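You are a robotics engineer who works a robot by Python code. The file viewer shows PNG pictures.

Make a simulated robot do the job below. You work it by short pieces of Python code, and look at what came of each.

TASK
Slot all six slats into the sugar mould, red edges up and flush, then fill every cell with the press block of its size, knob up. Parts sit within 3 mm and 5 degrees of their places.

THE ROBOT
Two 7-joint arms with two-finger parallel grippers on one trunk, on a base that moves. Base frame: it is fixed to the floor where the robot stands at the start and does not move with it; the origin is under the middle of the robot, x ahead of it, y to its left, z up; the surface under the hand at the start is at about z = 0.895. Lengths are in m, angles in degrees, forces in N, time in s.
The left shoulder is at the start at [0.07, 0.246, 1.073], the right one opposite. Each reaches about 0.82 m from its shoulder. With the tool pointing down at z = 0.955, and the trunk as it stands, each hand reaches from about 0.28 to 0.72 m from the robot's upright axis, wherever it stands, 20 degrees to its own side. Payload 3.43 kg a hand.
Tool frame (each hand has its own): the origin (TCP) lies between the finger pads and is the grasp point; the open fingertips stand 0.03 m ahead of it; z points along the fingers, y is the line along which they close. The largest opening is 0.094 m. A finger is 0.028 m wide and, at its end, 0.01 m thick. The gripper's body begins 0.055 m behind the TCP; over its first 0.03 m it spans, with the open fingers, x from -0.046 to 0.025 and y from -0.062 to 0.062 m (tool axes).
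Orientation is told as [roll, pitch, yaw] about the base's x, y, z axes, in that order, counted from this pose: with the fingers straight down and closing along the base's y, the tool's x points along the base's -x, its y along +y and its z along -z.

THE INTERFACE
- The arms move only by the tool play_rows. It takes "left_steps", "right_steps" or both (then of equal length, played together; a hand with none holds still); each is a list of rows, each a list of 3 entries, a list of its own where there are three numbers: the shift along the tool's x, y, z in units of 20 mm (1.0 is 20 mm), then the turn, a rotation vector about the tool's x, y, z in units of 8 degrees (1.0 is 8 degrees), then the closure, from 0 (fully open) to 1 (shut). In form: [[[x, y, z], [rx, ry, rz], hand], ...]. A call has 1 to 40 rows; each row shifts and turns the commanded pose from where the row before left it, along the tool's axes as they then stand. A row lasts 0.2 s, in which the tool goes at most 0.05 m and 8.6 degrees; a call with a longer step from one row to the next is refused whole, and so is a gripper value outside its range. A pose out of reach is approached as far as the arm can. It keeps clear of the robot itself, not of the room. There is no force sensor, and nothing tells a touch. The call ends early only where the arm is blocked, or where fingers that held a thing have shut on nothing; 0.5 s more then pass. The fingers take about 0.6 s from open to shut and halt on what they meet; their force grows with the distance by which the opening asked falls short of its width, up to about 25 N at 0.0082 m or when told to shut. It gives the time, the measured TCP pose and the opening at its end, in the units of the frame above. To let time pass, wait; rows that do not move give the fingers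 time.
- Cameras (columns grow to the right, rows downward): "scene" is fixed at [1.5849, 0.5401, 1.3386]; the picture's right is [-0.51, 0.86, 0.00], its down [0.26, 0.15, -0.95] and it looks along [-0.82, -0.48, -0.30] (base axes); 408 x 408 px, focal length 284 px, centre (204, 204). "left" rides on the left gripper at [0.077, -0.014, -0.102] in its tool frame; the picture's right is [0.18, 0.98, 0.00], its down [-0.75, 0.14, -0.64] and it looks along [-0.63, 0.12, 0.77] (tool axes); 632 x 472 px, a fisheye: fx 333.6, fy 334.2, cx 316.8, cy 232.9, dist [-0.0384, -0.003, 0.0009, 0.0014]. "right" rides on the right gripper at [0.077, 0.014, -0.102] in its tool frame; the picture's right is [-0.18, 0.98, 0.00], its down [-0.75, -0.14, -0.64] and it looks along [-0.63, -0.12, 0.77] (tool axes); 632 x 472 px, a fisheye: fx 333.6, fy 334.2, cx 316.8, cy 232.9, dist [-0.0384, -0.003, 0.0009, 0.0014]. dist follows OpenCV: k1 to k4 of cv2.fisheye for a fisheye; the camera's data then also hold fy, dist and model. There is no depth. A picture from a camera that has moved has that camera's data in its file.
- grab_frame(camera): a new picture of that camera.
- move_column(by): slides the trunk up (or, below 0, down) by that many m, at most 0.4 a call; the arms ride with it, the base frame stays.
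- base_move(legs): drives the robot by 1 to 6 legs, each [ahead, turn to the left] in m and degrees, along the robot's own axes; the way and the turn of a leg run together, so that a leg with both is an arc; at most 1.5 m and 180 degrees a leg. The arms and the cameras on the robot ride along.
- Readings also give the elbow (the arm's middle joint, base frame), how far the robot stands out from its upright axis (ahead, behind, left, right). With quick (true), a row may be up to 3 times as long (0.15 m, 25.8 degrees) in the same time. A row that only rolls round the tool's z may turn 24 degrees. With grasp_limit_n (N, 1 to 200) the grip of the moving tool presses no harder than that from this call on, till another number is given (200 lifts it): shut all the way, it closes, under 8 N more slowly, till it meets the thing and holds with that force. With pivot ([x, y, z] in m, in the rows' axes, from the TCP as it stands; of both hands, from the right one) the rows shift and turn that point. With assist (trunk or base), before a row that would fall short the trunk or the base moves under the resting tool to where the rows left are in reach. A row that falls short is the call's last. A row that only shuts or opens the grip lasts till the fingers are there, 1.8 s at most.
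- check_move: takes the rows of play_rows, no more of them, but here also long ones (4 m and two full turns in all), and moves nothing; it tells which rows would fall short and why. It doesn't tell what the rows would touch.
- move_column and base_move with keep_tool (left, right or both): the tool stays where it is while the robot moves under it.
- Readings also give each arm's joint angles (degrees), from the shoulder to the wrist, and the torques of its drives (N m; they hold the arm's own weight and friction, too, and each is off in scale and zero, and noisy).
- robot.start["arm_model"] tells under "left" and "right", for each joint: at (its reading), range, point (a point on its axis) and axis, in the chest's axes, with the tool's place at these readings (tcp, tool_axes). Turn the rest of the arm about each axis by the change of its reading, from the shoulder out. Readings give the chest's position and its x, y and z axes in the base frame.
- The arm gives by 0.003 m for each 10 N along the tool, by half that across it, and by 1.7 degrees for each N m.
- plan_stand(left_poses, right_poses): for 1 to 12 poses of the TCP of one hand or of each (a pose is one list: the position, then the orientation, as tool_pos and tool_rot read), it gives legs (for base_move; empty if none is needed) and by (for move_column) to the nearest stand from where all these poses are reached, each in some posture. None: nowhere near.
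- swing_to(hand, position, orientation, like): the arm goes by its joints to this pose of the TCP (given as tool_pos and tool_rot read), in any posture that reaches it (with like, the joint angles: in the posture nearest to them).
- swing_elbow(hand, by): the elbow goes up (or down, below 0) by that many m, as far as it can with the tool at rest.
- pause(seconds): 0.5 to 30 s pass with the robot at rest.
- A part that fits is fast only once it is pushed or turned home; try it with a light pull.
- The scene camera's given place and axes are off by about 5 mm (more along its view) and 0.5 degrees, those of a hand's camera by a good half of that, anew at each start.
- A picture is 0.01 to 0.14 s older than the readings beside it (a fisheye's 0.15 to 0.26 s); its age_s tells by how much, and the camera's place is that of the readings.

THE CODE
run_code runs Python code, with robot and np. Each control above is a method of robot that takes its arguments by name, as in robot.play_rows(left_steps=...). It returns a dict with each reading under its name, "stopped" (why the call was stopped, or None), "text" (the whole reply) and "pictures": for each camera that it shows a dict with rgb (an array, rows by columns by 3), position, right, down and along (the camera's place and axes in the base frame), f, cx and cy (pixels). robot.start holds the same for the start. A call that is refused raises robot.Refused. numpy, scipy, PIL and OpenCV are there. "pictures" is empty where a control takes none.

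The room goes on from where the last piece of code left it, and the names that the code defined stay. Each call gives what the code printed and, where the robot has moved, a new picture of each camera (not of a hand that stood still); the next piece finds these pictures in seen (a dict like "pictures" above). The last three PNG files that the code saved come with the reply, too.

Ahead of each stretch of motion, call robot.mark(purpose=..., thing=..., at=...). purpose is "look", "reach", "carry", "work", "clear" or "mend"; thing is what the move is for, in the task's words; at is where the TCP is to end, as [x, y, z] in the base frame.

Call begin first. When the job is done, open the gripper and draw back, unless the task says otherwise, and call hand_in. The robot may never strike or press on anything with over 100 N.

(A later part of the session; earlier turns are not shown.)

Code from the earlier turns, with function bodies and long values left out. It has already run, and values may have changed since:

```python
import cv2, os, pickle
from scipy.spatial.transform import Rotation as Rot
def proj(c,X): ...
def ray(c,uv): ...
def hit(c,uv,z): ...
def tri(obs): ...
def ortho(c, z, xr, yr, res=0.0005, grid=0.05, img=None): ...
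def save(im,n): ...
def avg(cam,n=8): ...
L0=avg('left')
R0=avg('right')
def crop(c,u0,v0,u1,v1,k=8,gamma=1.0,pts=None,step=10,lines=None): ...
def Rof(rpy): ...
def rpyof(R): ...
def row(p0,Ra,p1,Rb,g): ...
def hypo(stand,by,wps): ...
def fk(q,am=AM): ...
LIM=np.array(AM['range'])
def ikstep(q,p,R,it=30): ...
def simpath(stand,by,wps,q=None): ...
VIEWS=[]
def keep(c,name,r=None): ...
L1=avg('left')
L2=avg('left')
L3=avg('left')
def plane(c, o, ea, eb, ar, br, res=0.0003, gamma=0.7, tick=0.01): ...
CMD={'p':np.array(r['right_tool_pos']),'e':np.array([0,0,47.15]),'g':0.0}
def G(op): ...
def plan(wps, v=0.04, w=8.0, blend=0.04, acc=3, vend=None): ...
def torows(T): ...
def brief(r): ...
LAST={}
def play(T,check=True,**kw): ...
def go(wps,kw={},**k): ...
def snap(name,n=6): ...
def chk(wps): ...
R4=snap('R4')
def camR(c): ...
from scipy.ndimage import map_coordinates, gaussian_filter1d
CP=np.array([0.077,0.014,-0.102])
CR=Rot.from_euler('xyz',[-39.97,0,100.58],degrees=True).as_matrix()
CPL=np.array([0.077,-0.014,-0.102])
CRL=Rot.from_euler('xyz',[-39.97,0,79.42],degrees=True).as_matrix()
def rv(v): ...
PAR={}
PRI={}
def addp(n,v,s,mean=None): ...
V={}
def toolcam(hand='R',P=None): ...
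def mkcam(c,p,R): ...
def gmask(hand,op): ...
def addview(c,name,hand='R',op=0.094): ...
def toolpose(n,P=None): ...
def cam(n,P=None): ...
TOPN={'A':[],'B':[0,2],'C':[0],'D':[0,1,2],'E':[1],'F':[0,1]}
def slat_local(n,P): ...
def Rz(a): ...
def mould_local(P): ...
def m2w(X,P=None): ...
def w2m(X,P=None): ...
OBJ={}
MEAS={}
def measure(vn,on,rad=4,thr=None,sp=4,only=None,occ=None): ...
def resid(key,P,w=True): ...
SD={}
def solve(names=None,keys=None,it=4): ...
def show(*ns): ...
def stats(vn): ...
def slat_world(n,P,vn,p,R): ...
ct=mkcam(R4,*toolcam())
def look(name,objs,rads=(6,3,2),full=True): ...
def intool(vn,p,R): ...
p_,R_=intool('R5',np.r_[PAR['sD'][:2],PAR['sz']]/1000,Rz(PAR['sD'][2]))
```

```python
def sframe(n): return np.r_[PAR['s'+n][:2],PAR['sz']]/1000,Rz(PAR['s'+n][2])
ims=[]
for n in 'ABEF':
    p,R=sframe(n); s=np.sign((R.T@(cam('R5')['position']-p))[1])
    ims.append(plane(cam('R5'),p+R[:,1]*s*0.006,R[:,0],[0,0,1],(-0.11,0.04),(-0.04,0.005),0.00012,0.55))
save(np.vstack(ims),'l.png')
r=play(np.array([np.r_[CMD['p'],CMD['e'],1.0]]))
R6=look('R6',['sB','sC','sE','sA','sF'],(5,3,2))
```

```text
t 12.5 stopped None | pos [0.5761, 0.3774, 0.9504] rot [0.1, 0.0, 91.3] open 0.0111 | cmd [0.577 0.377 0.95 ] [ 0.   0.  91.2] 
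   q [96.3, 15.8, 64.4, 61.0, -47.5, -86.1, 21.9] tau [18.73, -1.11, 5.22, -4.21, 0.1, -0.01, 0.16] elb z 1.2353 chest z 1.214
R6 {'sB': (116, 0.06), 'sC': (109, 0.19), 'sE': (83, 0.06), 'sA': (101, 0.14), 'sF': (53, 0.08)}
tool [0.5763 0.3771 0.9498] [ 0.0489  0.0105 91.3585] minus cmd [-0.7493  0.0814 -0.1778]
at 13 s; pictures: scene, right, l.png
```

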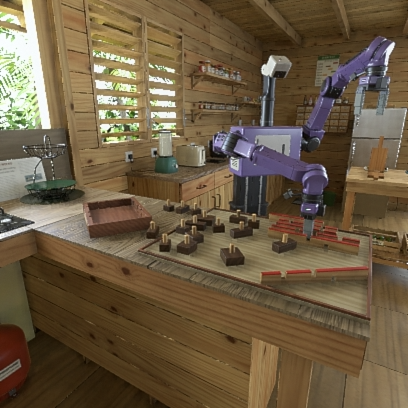

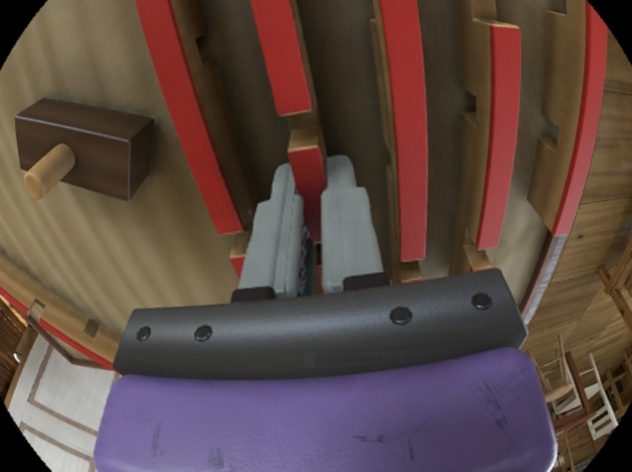

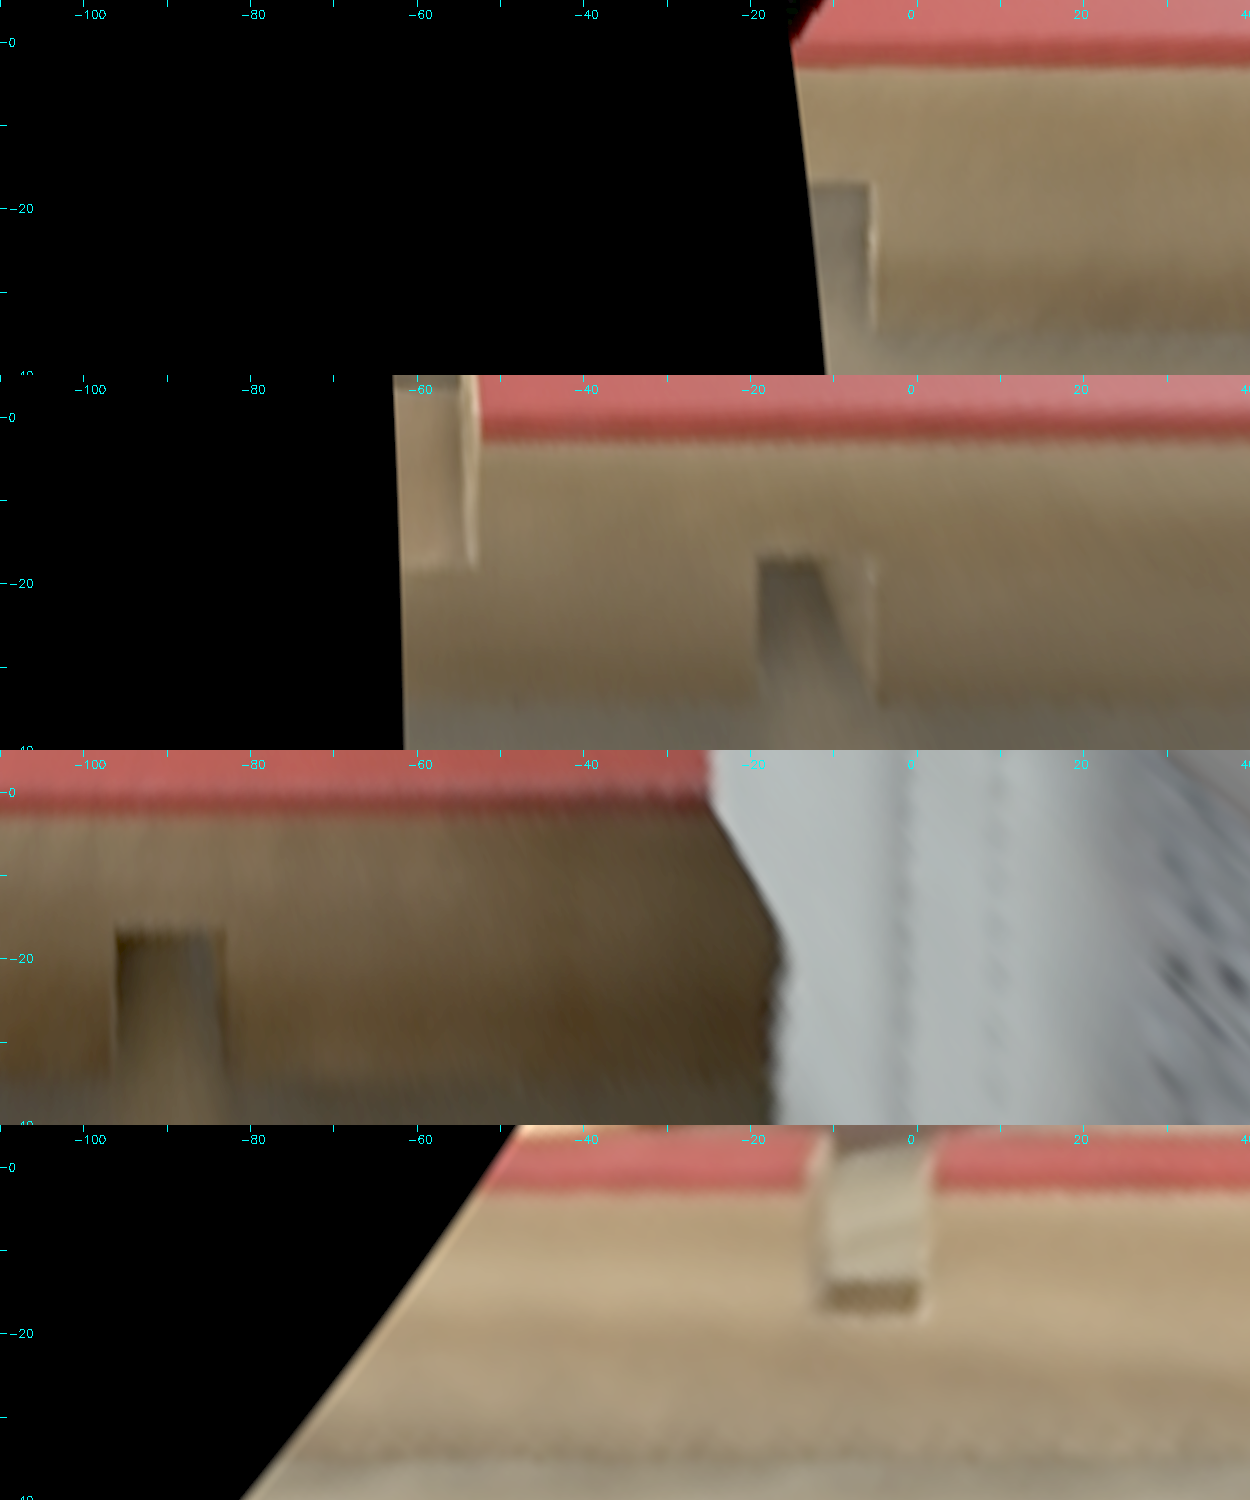

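```python
HB={}
def hand_slat(n,vn):
    p,R=intool(vn,*sframe(n)); sg=np.sign(R[0,0]); HB[n]=np.diag([sg,-sg,-1.])
    e=np.degrees(Rot.from_matrix(R@HB[n].T).as_rotvec())
    addp('h'+n,[p[0],0,p[2],0,e[1],0],[.5,.15,.4,.2,.6,.15])
    def f(P,vn):
        tp,tR=toolpose(vn,P); h=P['h'+n]
        return slat_world(n,P,vn,tp+tR@h[:3]/1000,tR@rv(h[3:])@HB[n])
    OBJ['h'+n]=(f,'red',['h'+n,'sl','sw','gu','gv','rh']); print('in hand',PAR['h'+n])
hand_slat('D','R6')
PAR['gv'][1]=-12.3; PRI['gv'][0][1]=-12.3; PRI['gv'][1][1]=0.5
ym=PAR['mo'][2]
robot.mark(purpose='carry',thing='first long slat',at=list(map(float,m2w([0.017,-0.0123,0.008]))))
r=go([([0.577,0.377,1.07],91.2,1),([0.78,0.08,1.13],-10,1),(m2w([0.098,-0.0123,0.2]),ym-180,1)],blend=[0.04,0.2],w=8.5)
R7=look('R7',['hD','mo'],(8,5,3,2))
show('mR','vR7','hD','mo','md','gu','gv')
save(crop(cam('R7'),140,0,500,310,4,0.8,step=20,lines=np.concatenate([OBJ[o][0](PAR,'R7') for o in ('hD','mo')])),'r.png')
```

```text
in hand [-16.7117   0.       7.3521   0.      -0.0106   0.    ]
t 19.7 stopped None | pos [0.8372, -0.3305, 1.1447] rot [0.3, 0.4, -123.2] open 0.0111 | cmd [ 0.8395 -0.329   1.1469] [   0.      0.   -123.16] 
   q [43.7, 100.8, 146.4, 52.8, -43.7, -128.9, 172.4] tau [4.13, 13.61, 5.23, -0.98, 0.07, -0.02, 0.12] elb z 1.2541 chest z 1.2137
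R7 {'hD': (70, 0.07), 'mo': (269, 0.26)}
tool [ 0.8382 -0.3311  1.1428] [   0.2674    0.4052 -123.1156] minus cmd [-1.3353 -2.125  -4.134 ]
mR [ 3.1   0.81 -1.46  0.13  0.32 -0.26] +- [0.33 0.2  0.68 0.03 0.04 0.05]
vR7 [ 0.26 -0.36 -1.28 -0.01 -0.01  0.09] +- [0.62 0.59 0.5  0.06 0.06 0.06]
hD [-16.69   0.06   7.37  -0.01   0.26   0.03] +- [0.33 0.14 0.39 0.2  0.45 0.1 ]
mo [ 774.61 -403.1    56.75  949.06] +- [0.57 0.56 0.07 0.88]
md [287.15 203.63  20.16   8.1   13.08] +- [0.43 0.31 0.12 0.14 0.26]
gu [-89.8   -5.94  53.86] +- [0.21 0.11 0.12]
gv [-59.98 -12.33  60.  ] +- [0.12 0.3  0.14]
at 20 s; pictures: scene, right, r.png
```

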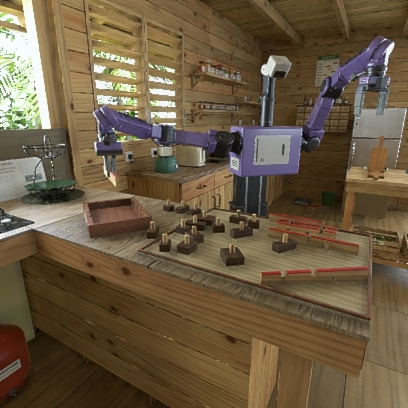

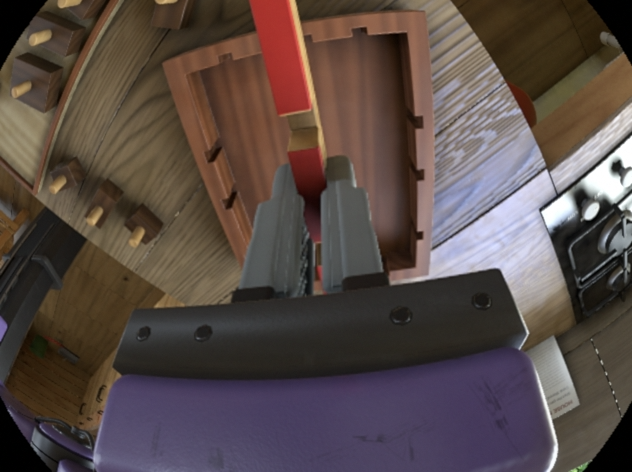

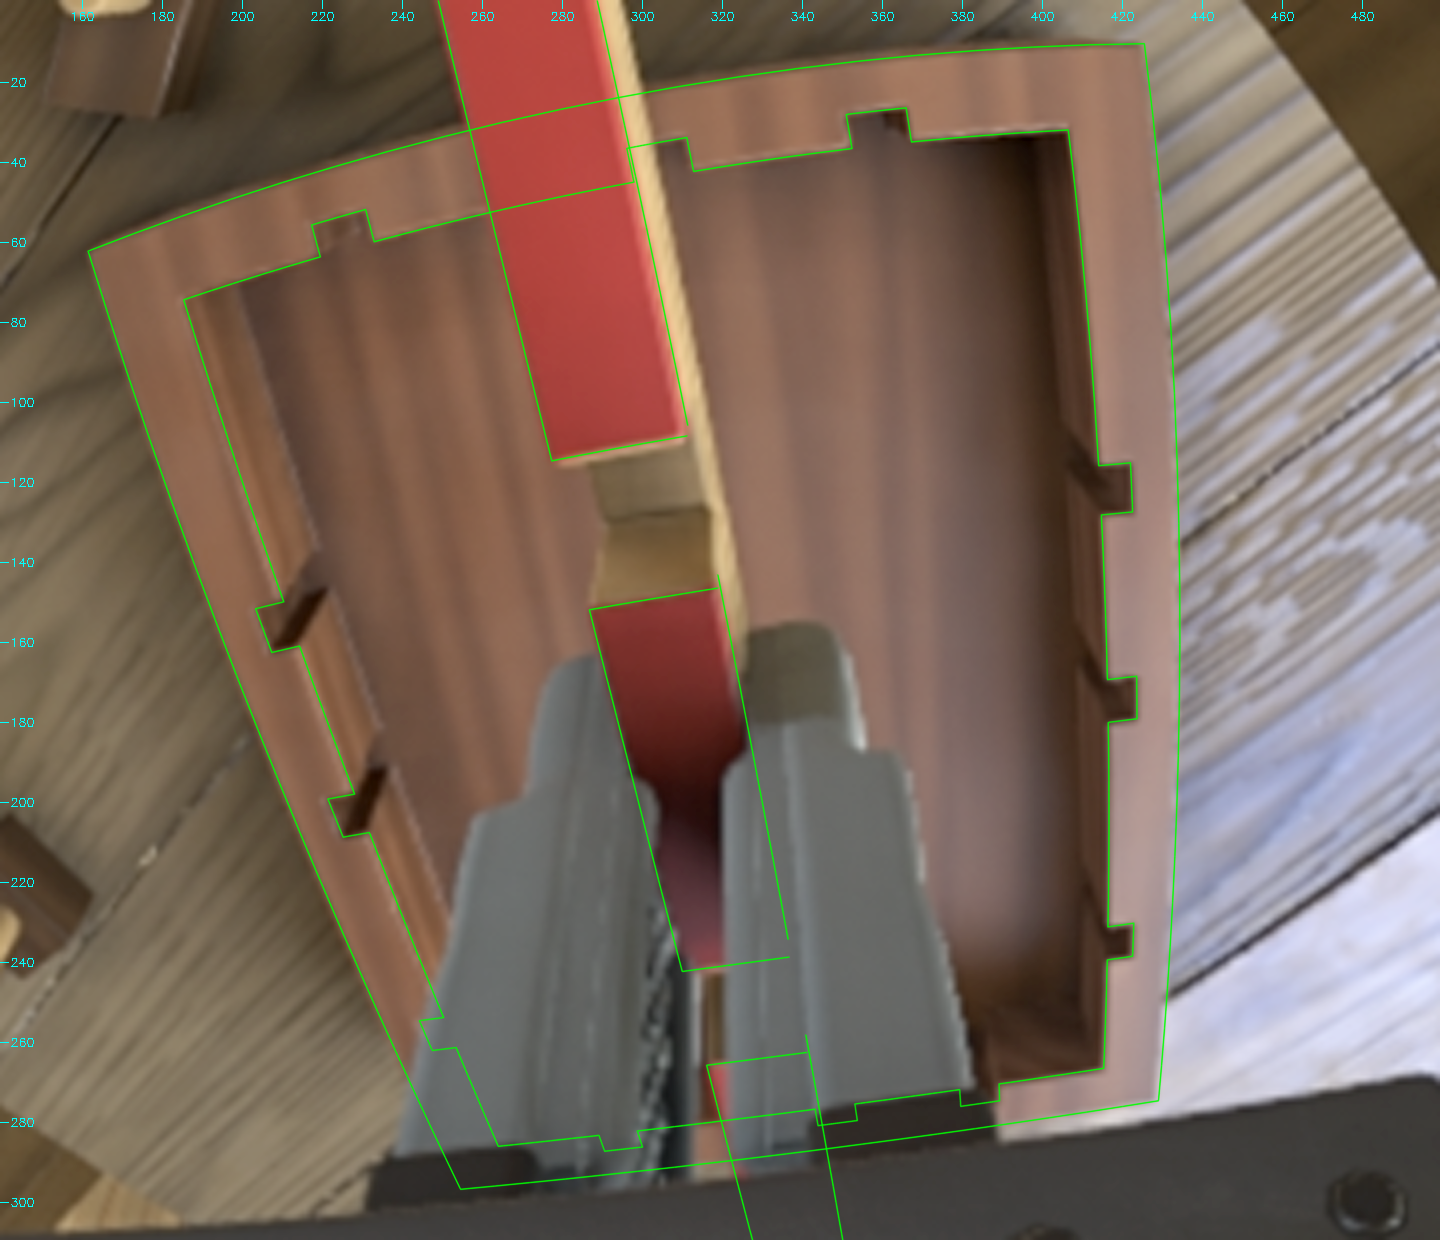

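```python
measure('R6','hD',3)
def edgeres(k):
    e=resid(k,PAR,False); M=MEAS[k]
    print(k,{int(i):round(float(np.median(e[M[:,0]==i])),2) for i in np.unique(M[:,0])})
edgeres(('R6','hD')); edgeres(('R7','hD')); edgeres(('R7','mo'))
def tochest(p,R,r=None):
    r=r or LAST['r']; C=np.array(r['chest axes']).T; return C.T@(np.array(p)-r['chest position']),C.T@R
def nullscan(p,yaw,q=None):
    r=LAST['r']; q=np.clip(r['right_joint angles'] if q is None else q,LIM[:,0],LIM[:,1])
    t,R=tochest(p,Rof([0,0,yaw])); q0,e,el=ikstep(q,t,R,200); print('start',np.round(q0),round(e,4),el[2]+r['chest position'][2])
    for sg in (1,-1):
        q=q0.copy(); prev=None
        for k in range(40):
            tt,Rc,pts,axs=fk(q); J=np.r_[np.cross(axs,tt-pts).T,0.3*axs.T]; n=np.linalg.svd(J)[2][-1]
            n=n*sg if prev is None else n*np.sign(n@prev); prev=n
            q1=q+n*6
            if (q1<LIM[:,0]).any() or (q1>LIM[:,1]).any(): print(sg,'limit',np.round(q1)); break
            q,e,el=ikstep(q1,t,R)
            if k%4==3: print(sg,np.round(q),round(el[2]+r['chest position'][2],3))
nullscan(m2w([0.017,-0.0123,0.048]),ym-180)
save(crop(cam('R7'),140,0,500,310,4,0.8,step=20),'r.png')
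```

```text
('R6', 'hD') {8: 0.09, 9: 0.07, 10: -0.16, 12: -0.3, 14: 0.26, 15: -0.19}
('R7', 'hD') {6: -0.97, 8: -0.25, 9: -0.04, 10: 0.01, 12: -0.06, 14: -0.03, 15: -0.06}
('R7', 'mo') {0: 0.2, 1: 0.36, 2: -0.26, 8: -0.04, 9: -0.32, 10: 0.03, 11: 0.05, 12: -0.06, 13: -0.37, 14: -0.31, 15: 0.1, 16: -0.15, 17: 0.02, 18: 0.04, 19: 0.07, 20: 0.13, 21: -0.11, 22: 0.32, 23: -0.05, 24: 0.69, 25: -0.08, 26: 0.03, 27: 0.02, 28: -0.23, 29: -0.23, 30: -0.28, 31: -0.37, 32: 0.04, 33: 0.13, 34: 0.5, 35: -0.16, 36: 0.25, 37: -0.13, 38: 0.24, 47: -0.42}
start [ 55. 111. 100.  63. -42. -90. 147.] 0.0 1.2613206179322003
1 [ 74. 110.  92.  63. -50. -97. 151.] 1.234
1 [  94.  110.   84.   63.  -57. -105.  156.] 1.206
1 [ 113.  112.   76.   63.  -64. -114.  159.] 1.176
1 [ 133.  114.   70.   63.  -71. -124.  163.] 1.144
1 [ 151.  117.   66.   63.  -78. -135.  166.] 1.113
1 [ 170.  121.   65.   63.  -88. -146.  168.] 1.086
1 limit [ 174.  122.   65.   63.  -90. -149.  168.]
-1 [ 36. 112. 107.  63. -32. -83. 141.] 1.287
-1 [ 18. 115. 112.  63. -21. -77. 134.] 1.31
-1 [  2. 118. 114.  63.  -7. -72. 126.] 1.327
-1 [-13. 122. 115.  63.   9. -69. 117.] 1.336
-1 [-27. 125. 114.  63.  27. -69. 109.] 1.337
-1 [-40. 128. 112.  63.  45. -71. 101.] 1.328
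-1 [-52. 131. 109.  63.  63. -76.  96.] 1.31
-1 [-65. 134. 105.  63.  82. -84.  93.] 1.283
-1 limit [-68. 134. 104.  63.  86. -86.  93.]
at 20 s; pictures: r.png
```

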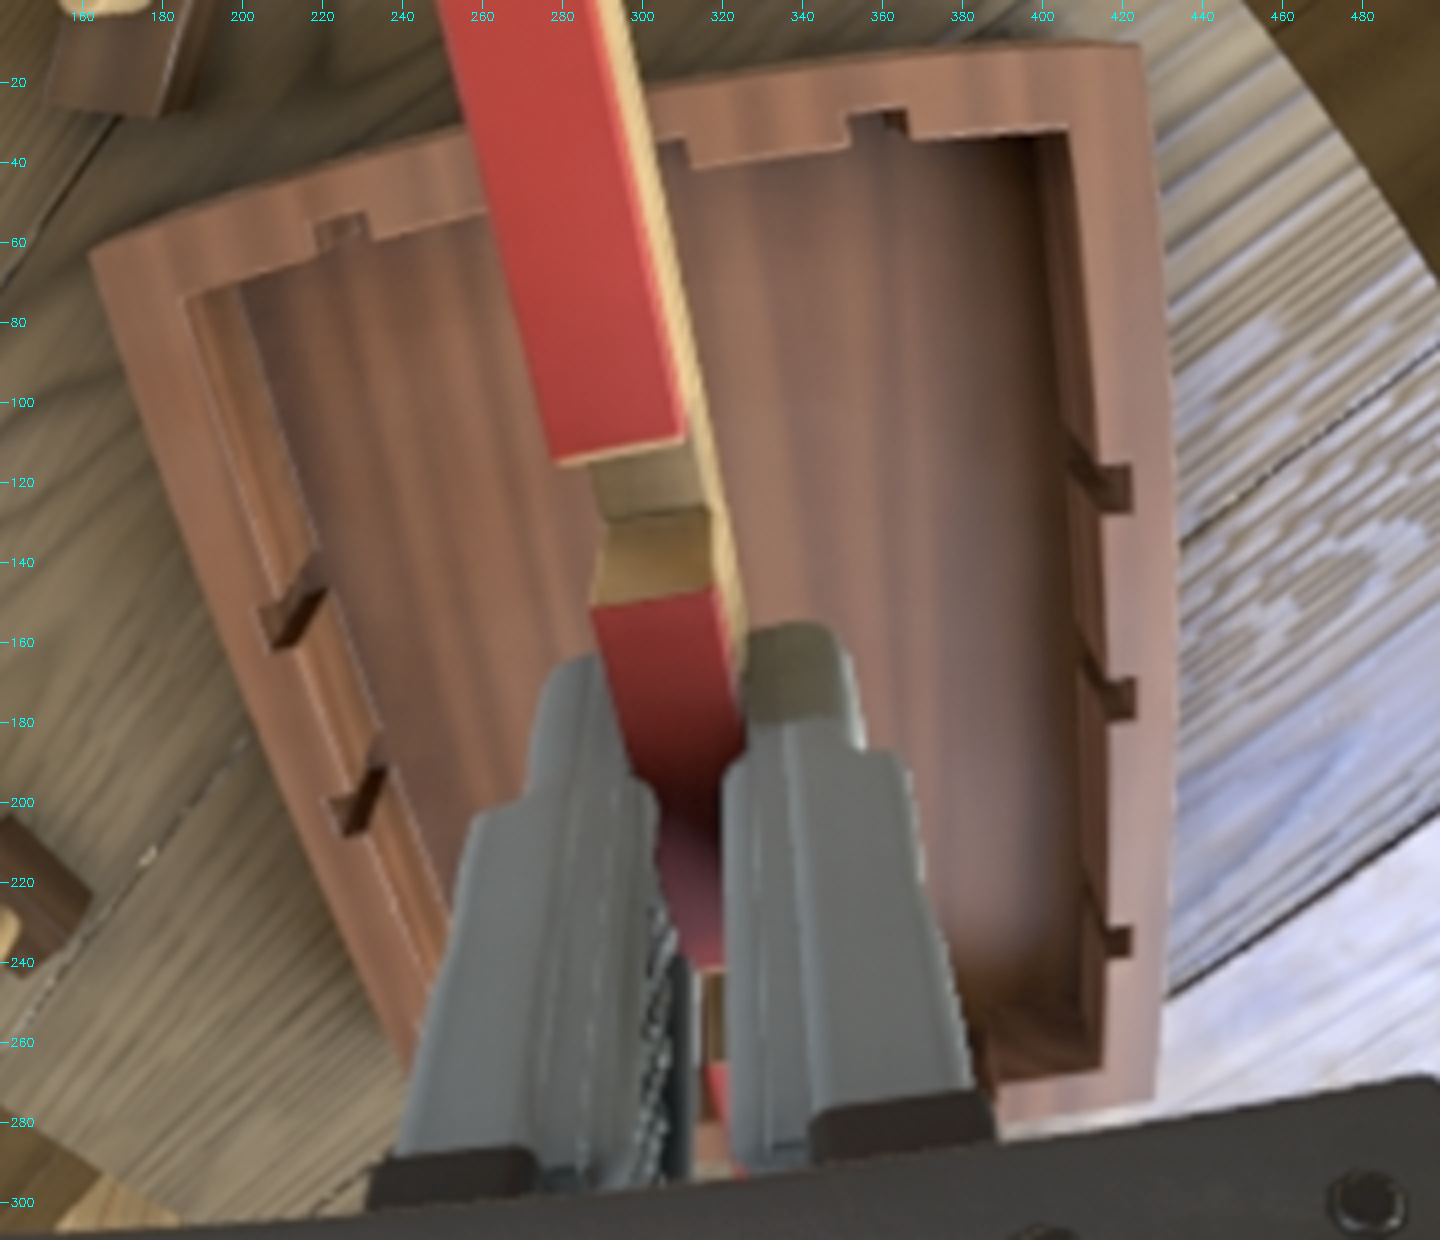

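```python
PRI['hD'][1][4]=0.1
def boxmask(c,p,R,lo,hi,m=None,n=12):
    m=np.zeros((472,632),np.uint8) if m is None else m
    xs=np.linspace(lo[0],hi[0],n+1)
    for a,b in zip(xs[:-1],xs[1:]):
        X=np.array([[x,y,z] for x in (a,b) for y in (lo[1],hi[1]) for z in (lo[2],hi[2])])@R.T+p
        if (((X-c['position'])@c['along'])<0).any(): continue
        cv2.fillConvexPoly(m,cv2.convexHull(np.round(proj(c,X)).astype(np.int32)),1)
    return m
def heldpose(n,vn):
    tp,tR=toolpose(vn); h=PAR['h'+n]; return tp+tR@h[:3]/1000,tR@rv(h[3:])@HB[n]
def slen(n): return (PAR['sl'][0 if n in 'DEF' else 1]+1.6)/1000
def slatocc(n,vn):
    L=slen(n)/2; return cv2.dilate(boxmask(cam(vn),*heldpose(n,vn),(-L,-.006,-.0345),(L,.006,0)),np.ones((7,7),np.uint8))
def fitview(name,objs,held=None,rads=(6,3,2),full=True):
    for k,rad in enumerate(rads):
        occ=None
        if held: measure(name,'h'+held,rad); occ=slatocc(held,name)
        for o in objs: measure(name,o,rad,occ=occ,thr=5 if o=='mo' else None)
        if full and k==len(rads)-1: solve(it=3)
        else: solve(['v'+name]+(['h'+held] if held else []),[q for q in MEAS if q[0]==name or (held and q[1]=='h'+held)],it=3)
    stats(name); p,R=toolpose(name); print('tool',p,rpyof(R),'minus cmd',(p-CMD['p'])*1000,'view corr',np.round(PAR['v'+name],2))
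def look(name,objs,held=None,rads=(6,3,2),full=True):
    c=snap(name); addview(c,name); fitview(name,objs,held,rads,full); return c
fitview('R7',['mo'],'D',(2,2))
def slat_goal(n):
    if n in 'DEF': return m2w([0,PAR['gv'][dict(E=0,D=1,F=2)[n]]/1000,0]),Rz(PAR['mo'][2])
    return m2w([PAR['gu'][dict(C=0,A=1,B=2)[n]]/1000,0,0]),Rz(PAR['mo'][2]+90)
def unwrap(e,ref): e=np.array(e); e[2]=ref+(e[2]-ref+180)%360-180; return e
def tool_for(n,p,R,ref=None):
    h=PAR['h'+n]; tR=R@(rv(h[3:])@HB[n]).T
    return p-tR@h[:3]/1000, unwrap(rpyof(tR),CMD['e'][2] if ref is None else ref)
def slat_err(n,vn):
    p,R=heldpose(n,vn); gp,gR=slat_goal(n); L=slen(n)/2
    for x in (-L,0,L): print('  bottom at x=%+.3f: along/across/height mm'%x,np.round(gR.T@(p+R@[x,0,-0.0345]-gp)*1000,2))
    print('  rot err',np.round(np.degrees(Rot.from_matrix(gR.T@R).as_rotvec()),2))
gp,gR=slat_goal('D'); tp,te=tool_for('D',gp+[0,0,0.0415],gR); print(tp,te)
r=go([(tp+[0,0,0.04],te,1),(tp,te,1)],v=0.03,blend=0.03)
R8=look('R8',['mo'],'D'); show('mR','hD','mo','md','gu','gv'); slat_err('D','R8'); edgeres(('R8','mo'))
save(crop(cam('R8'),40,0,540,310,3,0.8,step=20,lines=np.concatenate([OBJ[o][0](PAR,'R8') for o in ('hD','mo')])),'r.png')
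```

```text
R7 {'hD': (70, 0.12), 'mo': (267, 0.24)}
tool [ 0.8382 -0.331   1.1428] [   0.2621    0.4062 -123.1171] minus cmd [-1.3356 -2.0748 -4.1192] view corr [ 0.26 -0.31 -1.27 -0.01 -0.    0.08]
[ 0.7939 -0.3957  0.9978] [  -0.0151   -0.0036 -123.1589]
t 21.7 stopped None | pos [0.793, -0.395, 0.9949] rot [0.0, -0.1, -123.1] open 0.0111 | cmd [ 0.7939 -0.3957  0.9978] [  -0.02   -0.   -123.16] 
   q [55.3, 110.9, 99.4, 62.8, -41.8, -89.7, 146.7] tau [2.17, 9.76, 5.23, -4.65, 0.02, 0.06, 0.08] elb z 1.2639 chest z 1.2137
R8 {'hD': (71, 0.11), 'mo': (259, 0.2)}
tool [ 0.7942 -0.396   0.9952] [   0.0056   -0.1616 -123.0791] minus cmd [ 0.3435 -0.3674 -2.5707] view corr [ 0.22 -0.35 -0.04 -0.05  0.06  0.03]
mR [ 3.16  0.89 -1.21  0.14  0.29 -0.28] +- [0.29 0.18 0.52 0.03 0.04 0.05]
hD [-16.67   0.07   7.36  -0.02   0.     0.08] +- [0.29 0.14 0.39 0.2  0.1  0.07]
mo [ 774.48 -402.85   56.74  949.06] +- [0.43 0.43 0.06 0.68]
md [287.2  203.61  20.1    8.01  13.41] +- [0.37 0.26 0.09 0.09 0.15]
gu [-89.82  -5.96  53.84] +- [0.21 0.11 0.12]
gv [-59.97 -12.06  59.98] +- [0.12 0.32 0.14]
  bottom at x=-0.151: along/across/height mm [-151.04   -1.14    4.74]
  bottom at x=+0.000: along/across/height mm [-0.27 -0.86  4.33]
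  bottom at x=+0.151: along/across/height mm [150.51  -0.58   3.91]
  rot err [-0.02  0.16  0.11]
('R8', 'mo') {0: 0.56, 2: -0.2, 8: -0.15, 9: -0.42, 10: 0.06, 11: 0.06, 12: -0.08, 13: -0.35, 14: -0.09, 15: -0.01, 16: 0.09, 29: -0.08, 30: -0.17, 31: -0.09, 32: 0.02, 33: 0.16, 34: 0.11, 35: -0.26, 36: 0.11, 37: 0.22, 38: 0.26}
at 22 s; pictures: scene, right, r.png
```

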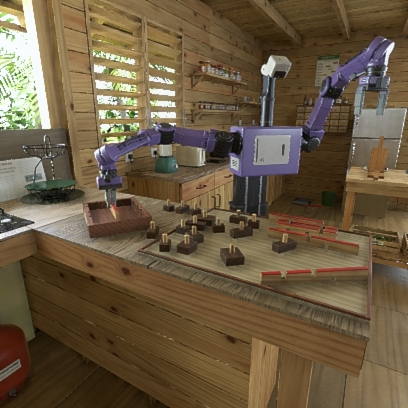

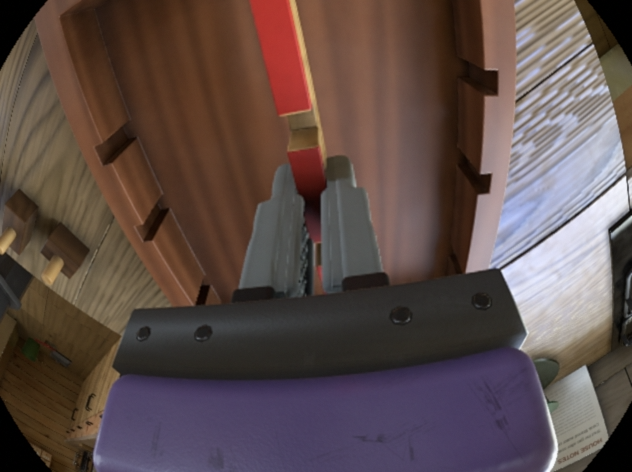

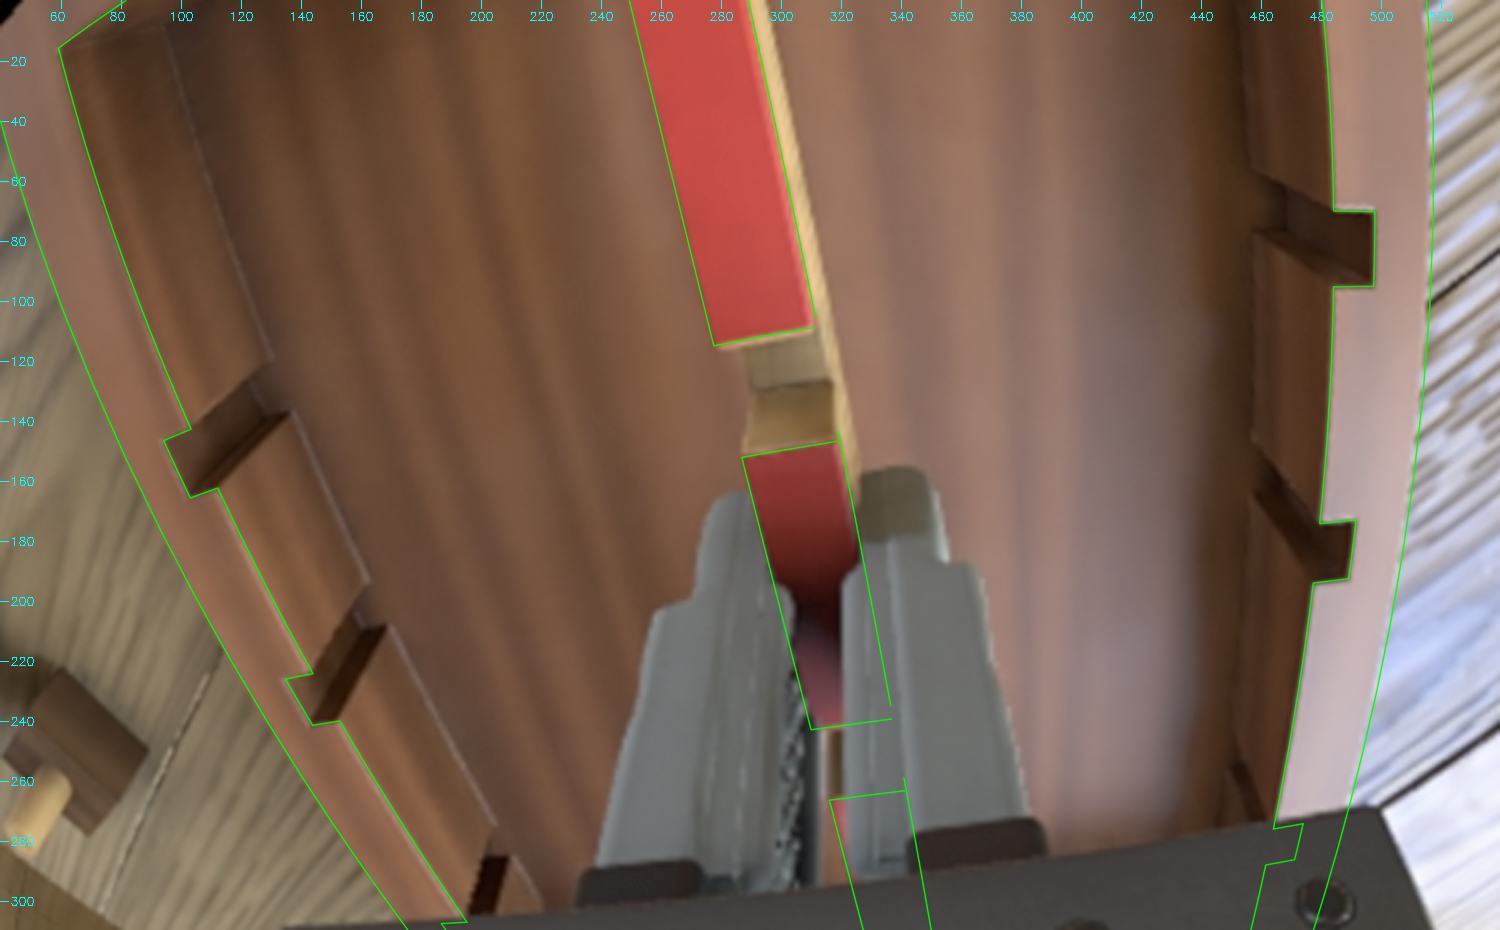

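```python
def corrected(vn,tp,te):
    # command that brings the true tool to (tp,te), from the offset seen in view vn
    p,R=toolpose(vn); c=V[vn]['c']
    return tp+(c['cp']-p), te+(c['ce']-unwrap(rpyof(R),c['ce'][2]))
def slat_cmd(n,vn,hgt):
    gp,gR=slat_goal(n); return np.r_[np.r_[corrected(vn,*tool_for(n,gp+[0,0,0.0345+hgt],gR))],1.0]
save(np.vstack([plane(cam('R8'),m2w([0,s*PAR['md'][1]/2000,0]),Rz(PAR['mo'][2])[:,0],[0,0,1],(-0.05,0.11),(-0.045,0.005),0.00012,0.55) for s in (1,-1)]),'l.png')
r=play(np.array([slat_cmd('D','R8',h) for h in (0.003,0.002,0.0005,-0.001,-0.003,-0.006)]))
R9=look('R9',['mo'],'D',full=False); slat_err('D','R9'); edgeres(('R9','hD'))
```

```text
t 23.3 stopped None | pos [0.7914, -0.3956, 0.9858] rot [0.1, 0.2, -123.2] open 0.0111 | cmd [ 0.7933 -0.3951  0.9875] [  -0.04    0.15 -123.26] 
   q [55.6, 110.9, 97.5, 63.6, -42.0, -87.1, 145.8] tau [2.21, 9.76, 5.58, -4.8, 0.04, 0.08, 0.08] elb z 1.2596 chest z 1.2137
R9 {'hD': (71, 0.07), 'mo': (259, 0.23)}
tool [ 0.793  -0.3948  0.985 ] [   0.102     0.2343 -123.2012] minus cmd [-0.2842  0.3379 -2.5062] view corr [ 0.73  0.54 -0.16 -0.05  0.02 -0.01]
  bottom at x=-0.151: along/across/height mm [-150.34    0.9    -6.62]
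  bottom at x=+0.000: along/across/height mm [ 0.44  0.83 -5.98]
  bottom at x=+0.151: along/across/height mm [151.22   0.77  -5.34]
  rot err [-0.12 -0.24 -0.03]
('R9', 'hD') {6: -0.43, 8: -0.33, 9: -0.08, 10: -0.1, 12: -0.1, 14: -0.02, 15: -0.0}
at 23 s; pictures: scene, right, l.png
```

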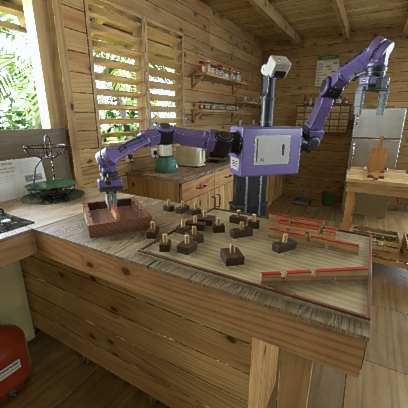

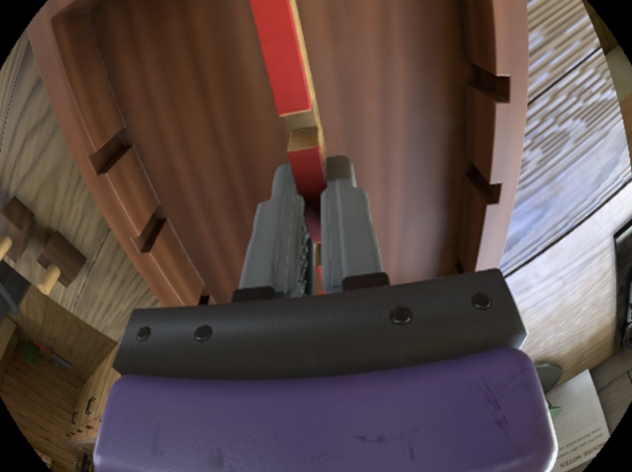

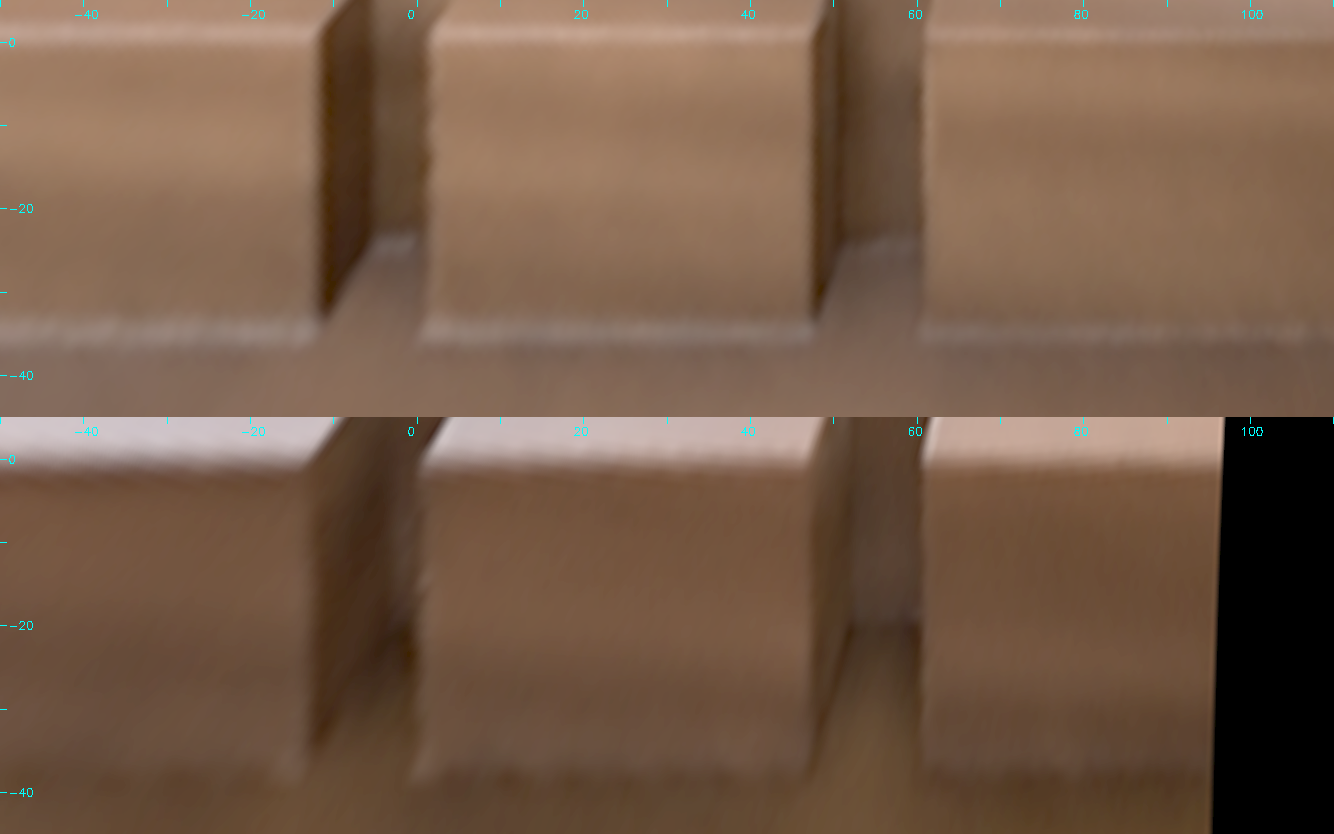

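```python
def slat_cmd2(n,vns,h): return np.mean([slat_cmd(n,v,h) for v in vns],0)
r=play(np.array([slat_cmd2('D',['R8','R9'],h) for h in (-0.010,-0.017,-0.024,-0.030,-0.034,-0.036)]))
R10=look('R10',['mo'],'D',full=False); slat_err('D','R10'); edgeres(('R10','hD'))
```

```text
t 24.9 stopped None | pos [0.7927, -0.3955, 0.9575] rot [0.0, 0.0, -123.2] open 0.0111 | cmd [ 0.7936 -0.3955  0.9574] [  -0.1     0.03 -123.25] 
   q [55.7, 108.3, 93.4, 61.5, -41.8, -83.0, 143.4] tau [1.63, 8.56, 3.91, -4.82, 0.14, -0.15, 0.02] elb z 1.251 chest z 1.2135
R10 {'hD': (71, 0.1), 'mo': (229, 0.17)}
tool [ 0.7934 -0.3952  0.9566] [  -0.0141   -0.0124 -123.2207] minus cmd [-0.1458  0.2779 -0.7901] view corr [-0.37  0.85 -0.64 -0.01  0.04  0.01]
  bottom at x=-0.151: along/across/height mm [-150.61    0.47  -34.25]
  bottom at x=+0.000: along/across/height mm [  0.17   0.32 -34.23]
  bottom at x=+0.151: along/across/height mm [150.95   0.18 -34.2 ]
  rot err [-0.01 -0.01 -0.05]
('R10', 'hD') {6: -0.64, 8: -0.37, 9: -0.1, 10: -0.28, 12: -0.06, 14: -0.13, 15: -0.05}
at 25 s; pictures: scene, right
```

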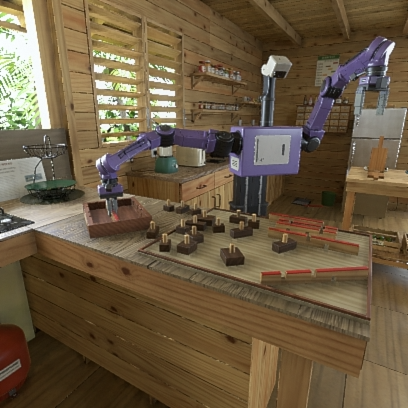

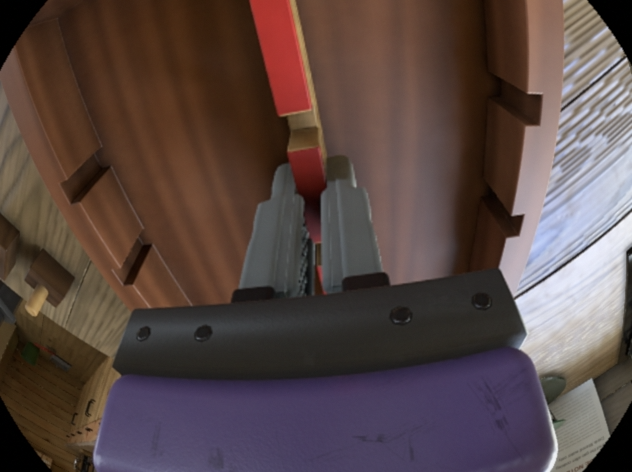

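```python
def placed(n):
    addp('p'+n,[0,0,0,0],[.7,.5,.2,.25])
    def f(P,vn):
        d=P['p'+n]
        if n in 'DEF': p,a=m2w([0,P['gv'][dict(E=0,D=1,F=2)[n]]/1000,0],P),P['mo'][2]
        else: p,a=m2w([P['gu'][dict(C=0,A=1,B=2)[n]]/1000,0,0],P),P['mo'][2]+90
        return slat_world(n,P,vn,p+Rz(a)@[d[0],d[1],d[3]]/1000,Rz(a+d[2]))
    OBJ['p'+n]=(f,'red',['p'+n,'mo','sl','sw','gu','gv','rh'])
def fl(p): return [round(float(x),4) for x in p]
def grip(g,**kw): return play(np.array([np.r_[CMD['p'],CMD['e'],g]]),check=False,**kw)
placed('D')
robot.mark(purpose='clear',thing='first long slat',at=fl(CMD['p']))
grip(G(0.028))
p,R=sframe('B'); gB=p+R[:,0]*0.013+[0.0005,0,0.008]; yB=PAR['sB'][2]-0.15
robot.mark(purpose='reach',thing='first short slat',at=fl(gB))
g=G(0.028)
r=go([(CMD['p']+[0,0,0.11],CMD['e'],g),([0.76,0.07,1.08],-15,g),(gB+[0,0,0.11],yB,g),(gB,yB,g)],blend=[0.05,0.2,0.05],w=8.5,v=0.045)
R11=look('R11',['sB','sC','sE','sA','sF']); print(intool('R11',*sframe('B')))
```

```text
t 25.7 stopped None | pos [0.7933, -0.396, 0.9564] rot [0.0, 0.0, -123.2] open 0.0279 | cmd [ 0.7936 -0.3955  0.9574] [  -0.1     0.03 -123.25] 
   q [55.7, 108.3, 93.1, 61.6, -41.9, -82.7, 143.3] tau [1.92, 10.45, 4.76, -5.04, 0.08, 0.03, 0.1] elb z 1.2485 chest z 1.2134
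t 32.5 stopped None | pos [0.4939, 0.3696, 0.949] rot [0.1, 0.2, 91.1] open 0.0279 | cmd [0.4966 0.3704 0.9505] [ 0.    0.   90.95] 
   q [63.3, 16.0, 116.0, 76.6, -75.9, -124.5, 51.5] tau [16.62, -1.46, 5.55, 2.56, 0.02, 0.09, 0.09] elb z 1.0963 chest z 1.2131
R11 {'sB': (112, 0.14), 'sC': (78, 0.03), 'sE': (116, 0.21), 'sA': (101, 0.22), 'sF': (53, 0.09)}
tool [0.495  0.369  0.9504] [ 0.101   0.2529 91.1414] minus cmd [-1.5964 -1.4023 -0.1754] view corr [ 0.78 -0.03  1.47 -0.11  0.02  0.06]
(array([11.5604, -1.04  ,  8.4822]), array([[-1.    , -0.0007,  0.0044],
       [-0.0007,  1.    ,  0.0018],
       [-0.0044,  0.0018, -1.    ]]))
at 32 s; pictures: scene, right
```

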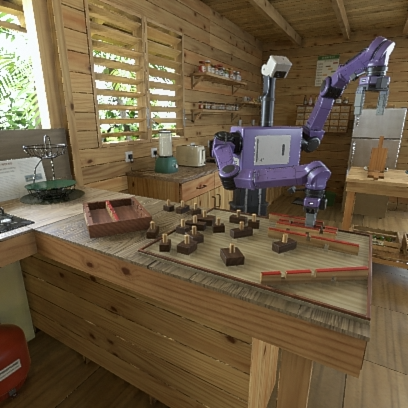

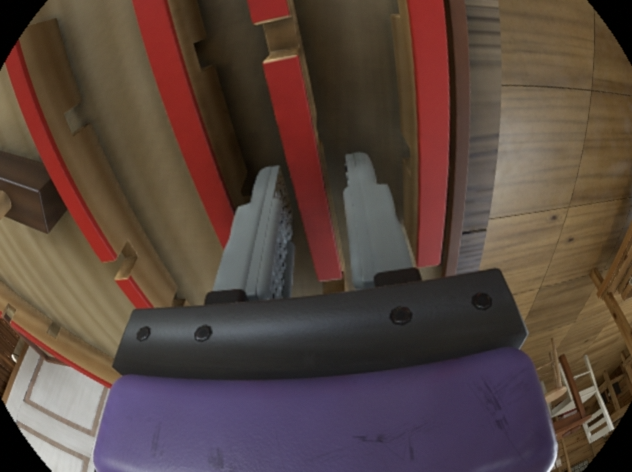

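```python
def sim(T,q=None,r=None,verbose=True,p0=None):
    r=r or LAST['r']; q=np.clip(r['right_joint angles'] if q is None else q,LIM[:,0],LIM[:,1]); prev=np.r_[CMD['p'],CMD['e']] if p0 is None else p0[:6]
    zmin=9; em=0; mg=np.full(7,999.); dm=0
    for t in T:
        q0=q
        for f in (.5,1):
            u=prev+(t[:6]-prev)*f; q,e,el=ikstep(q,*tochest(u[:3],Rof(u[3:6]),r))
            zmin=min(zmin,el[2]); em=max(em,e); mg=np.minimum(mg,np.minimum(q-LIM[:,0],LIM[:,1]-q))
        prev=t[:6]; dm=max(dm,np.abs(q-q0).max())
    if verbose: print('sim rows',len(T),'q',np.round(q),'elbow end %.3f min %.3f err %.4f dq %.0f'%(el[2]+r['chest position'][2],zmin+r['chest position'][2],em,dm),'margins',np.round(mg))
    return q
def swung(by,q=None):
    q=np.clip(LAST['r']['right_joint angles'] if q is None else q,LIM[:,0],LIM[:,1]); t,R,pts,_=fk(q); z0=pts[3][2]
    for k in range(100):
        tt,Rc,pts,axs=fk(q)
        if pts[3][2]-z0>=by: break
        n=np.linalg.svd(np.r_[np.cross(axs,tt-pts).T,0.3*axs.T])[2][-1]
        if fk(q+n)[2][3][2]<pts[3][2]: n=-n
        q=ikstep(q+3*n,t,R)[0]
    return q
grip(1.0)
R12=look('R12',['sC','sE','sA','sF']); hand_slat('B','R12'); PRI['hB'][1][4]=0.1
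fitview('R12',[],'B',(6,3,2)); show('hB')
gp,gR=slat_goal('B'); tp,te=tool_for('B',gp+[0,0,0.0345+0.008],gR,146); print(tp,te)
TB=plan([(CMD['p']+[0,0,0.11],CMD['e'],1),([0.74,0.07,1.07],118,1),(tp+[0,0,0.07],te,1),(tp,te,1)],blend=[0.04,0.2,0.05],v=0.045)
for by in (0,0.1,0.2,0.25):
    q=swung(by); print(by,np.round(q)); sim(TB,q)
```

```text
t 33.0 stopped None | pos [0.494, 0.3696, 0.9487] rot [0.1, 0.2, 91.1] open 0.011 | cmd [0.4966 0.3704 0.9505] [ 0.    0.   90.95] 
   q [63.3, 16.0, 116.0, 76.5, -75.9, -124.5, 51.5] tau [17.2, -2.42, 5.57, 2.35, 0.12, -0.01, 0.11] elb z 1.0961 chest z 1.2131
R12 {'sC': (83, 0.07), 'sE': (116, 0.15), 'sA': (111, 0.21), 'sF': (52, 0.07)}
tool [0.4949 0.3686 0.9485] [ 0.1112  0.2478 91.1075] minus cmd [-1.6421 -1.7383 -2.0512] view corr [ 0.59 -0.37 -0.07 -0.08  0.03  0.03]
in hand [11.1649  0.      6.6748  0.     -0.2478  0.    ]
R12 {'sC': (83, 0.07), 'sE': (116, 0.15), 'sA': (111, 0.22), 'sF': (52, 0.07), 'hB': (63, 0.07)}
tool [0.495  0.3686 0.9485] [ 0.1113  0.2484 91.1101] minus cmd [-1.5804 -1.7318 -2.0444] view corr [ 0.65 -0.36 -0.06 -0.08  0.03  0.03]
hB [11.2  -0.04  6.54 -0.   -0.23 -0.18] +- [0.23 0.11 0.34 0.2  0.1  0.09]
[ 0.7944 -0.3519  0.9976] [ -0.0031   0.2329 146.5659]
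0 [  63.   16.  116.   76.  -76. -124.   52.]
sim rows 24 q [  55.  112.  103.   71.  -45.  -89. -115.] elbow end 1.265 min 1.100 err 0.0001 dq 14 margins [95. 32.  0. 44. 89. 21. 57.]
0.1 [ 89.  19.  79.  76. -60. -95.  42.]
sim rows 24 q [ 108.  112.   77.   71.  -61. -111. -104.] elbow end 1.182 min 1.182 err 0.0001 dq 11 margins [ 62.  35.  57.  44. 103.  38.  68.]
0.2 [111.   8.  46.  76. -36. -70.  25.]
sim rows 24 q [ 170.  124.   61.   71.  -80. -151.  -90.] elbow end 1.072 min 1.072 err 0.0001 dq 13 margins [ 0. 23. 83. 44. 84.  0. 82.]
0.25 [124. -15.  16.  77.   8. -55.  -4.]
sim rows 24 q [ 168.   54.  -61.   71.    4.  -65. -147.] elbow end 1.354 min 1.351 err 0.0001 dq 15 margins [  0.   9.  85.  44. 143.  93.  25.]
at 33 s; pictures: scene, right
```

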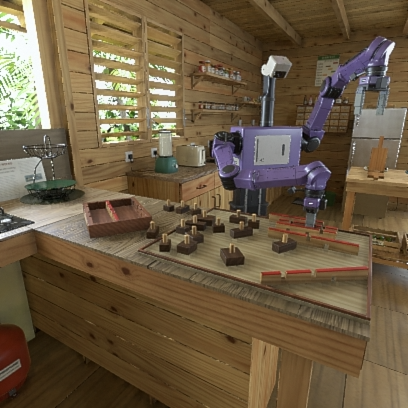

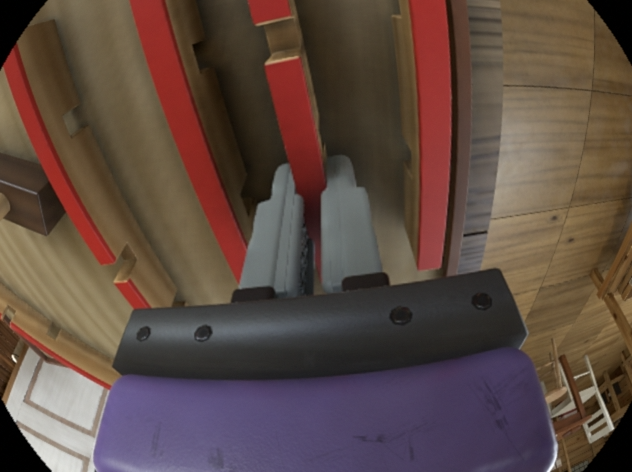

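```python
robot.mark(purpose='carry',thing='first short slat',at=fl(tp-[0,0,0.0425]))
r=play(TB)
def airborne(n,vg,vn):
    # compare with the view at the grasp, then drop that one
    edgeres((vg,'h'+n)); edgeres((vn,'h'+n)); MEAS.pop((vg,'h'+n)); solve(it=2); show('h'+n)
R13=look('R13',['mo','pD'],'B'); airborne('B','R12','R13'); show('mR','pD','mo','md','gu','gv'); slat_err('B','R13'); edgeres(('R13','mo'))
def ov(vn,objs,box=(40,0,600,310),k=3,fn='r.png'): save(crop(cam(vn),*box,k,0.8,step=20,lines=np.concatenate([OBJ[o][0](PAR,vn) for o in objs])),fn)
ov('R13',['hB','mo','pD'])
```

```text
t 38.4 stopped None | pos [0.7955, -0.3507, 0.9982] rot [-0.1, 0.3, 146.6] open 0.011 | cmd [ 0.7944 -0.3519  0.9976] [ -0.     0.23 146.57] 
   q [72.4, 110.8, 94.7, 71.1, -51.1, -96.6, -110.4] tau [2.41, 5.46, 6.01, -2.89, 0.0, 0.11, 0.09] elb z 1.2377 chest z 1.212
R13 {'hB': (63, 0.26), 'mo': (262, 0.25), 'pD': (197, 0.12)}
tool [ 0.7959 -0.351   0.9982] [ -0.0322   0.3402 146.4599] minus cmd [1.4536 0.8926 0.5476] view corr [ 0.36  0.35  0.59 -0.01  0.03 -0.03]
('R12', 'hB') {0: -0.84, 1: -0.05, 2: 0.51, 4: -0.45, 6: 0.23, 7: 0.09}
('R13', 'hB') {0: 0.35, 1: 0.07, 2: -0.49, 4: 0.41, 6: -0.23, 7: -0.07}
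hB [11.26  0.01  6.67  0.01 -0.24 -0.08] +- [0.22 0.11 0.34 0.2  0.1  0.09]
mR [ 3.21  0.69 -1.02  0.13  0.3  -0.29] +- [0.22 0.13 0.4  0.03 0.03 0.04]
pD [ 0.02 -0.39 -0.02  0.36] +- [0.12 0.17 0.04 0.16]
mo [ 774.18 -403.15   56.76  948.89] +- [0.31 0.3  0.05 0.49]
md [287.58 203.44  20.02   7.97  13.52] +- [0.28 0.2  0.06 0.05 0.09]
gu [-89.83  -5.88  53.95] +- [0.14 0.09 0.1 ]
gv [-59.92 -11.82  60.03] +- [0.11 0.18 0.12]
  bottom at x=-0.109: along/across/height mm [-109.92   -1.07    8.36]
  bottom at x=+0.000: along/across/height mm [-0.94 -1.5   8.17]
  bottom at x=+0.109: along/across/height mm [108.04  -1.93   7.97]
  rot err [-0.04  0.1  -0.23]
('R13', 'mo') {1: -0.03, 2: -0.17, 3: 0.24, 16: 0.37, 17: 0.2, 18: 0.96, 19: -0.01, 20: -0.14, 21: 0.0, 22: 0.25, 23: 1.07, 24: 1.74, 25: -0.32, 26: 0.63, 27: -0.5, 38: 0.45, 39: -0.06, 40: 0.28, 41: 0.08, 42: 0.17, 43: -0.08, 44: 0.39, 45: -0.19, 46: 0.43, 47: -0.22, 48: -0.15, 49: 0.53, 50: 0.38, 51: -0.47}
at 38 s; pictures: scene, right, r.png
```

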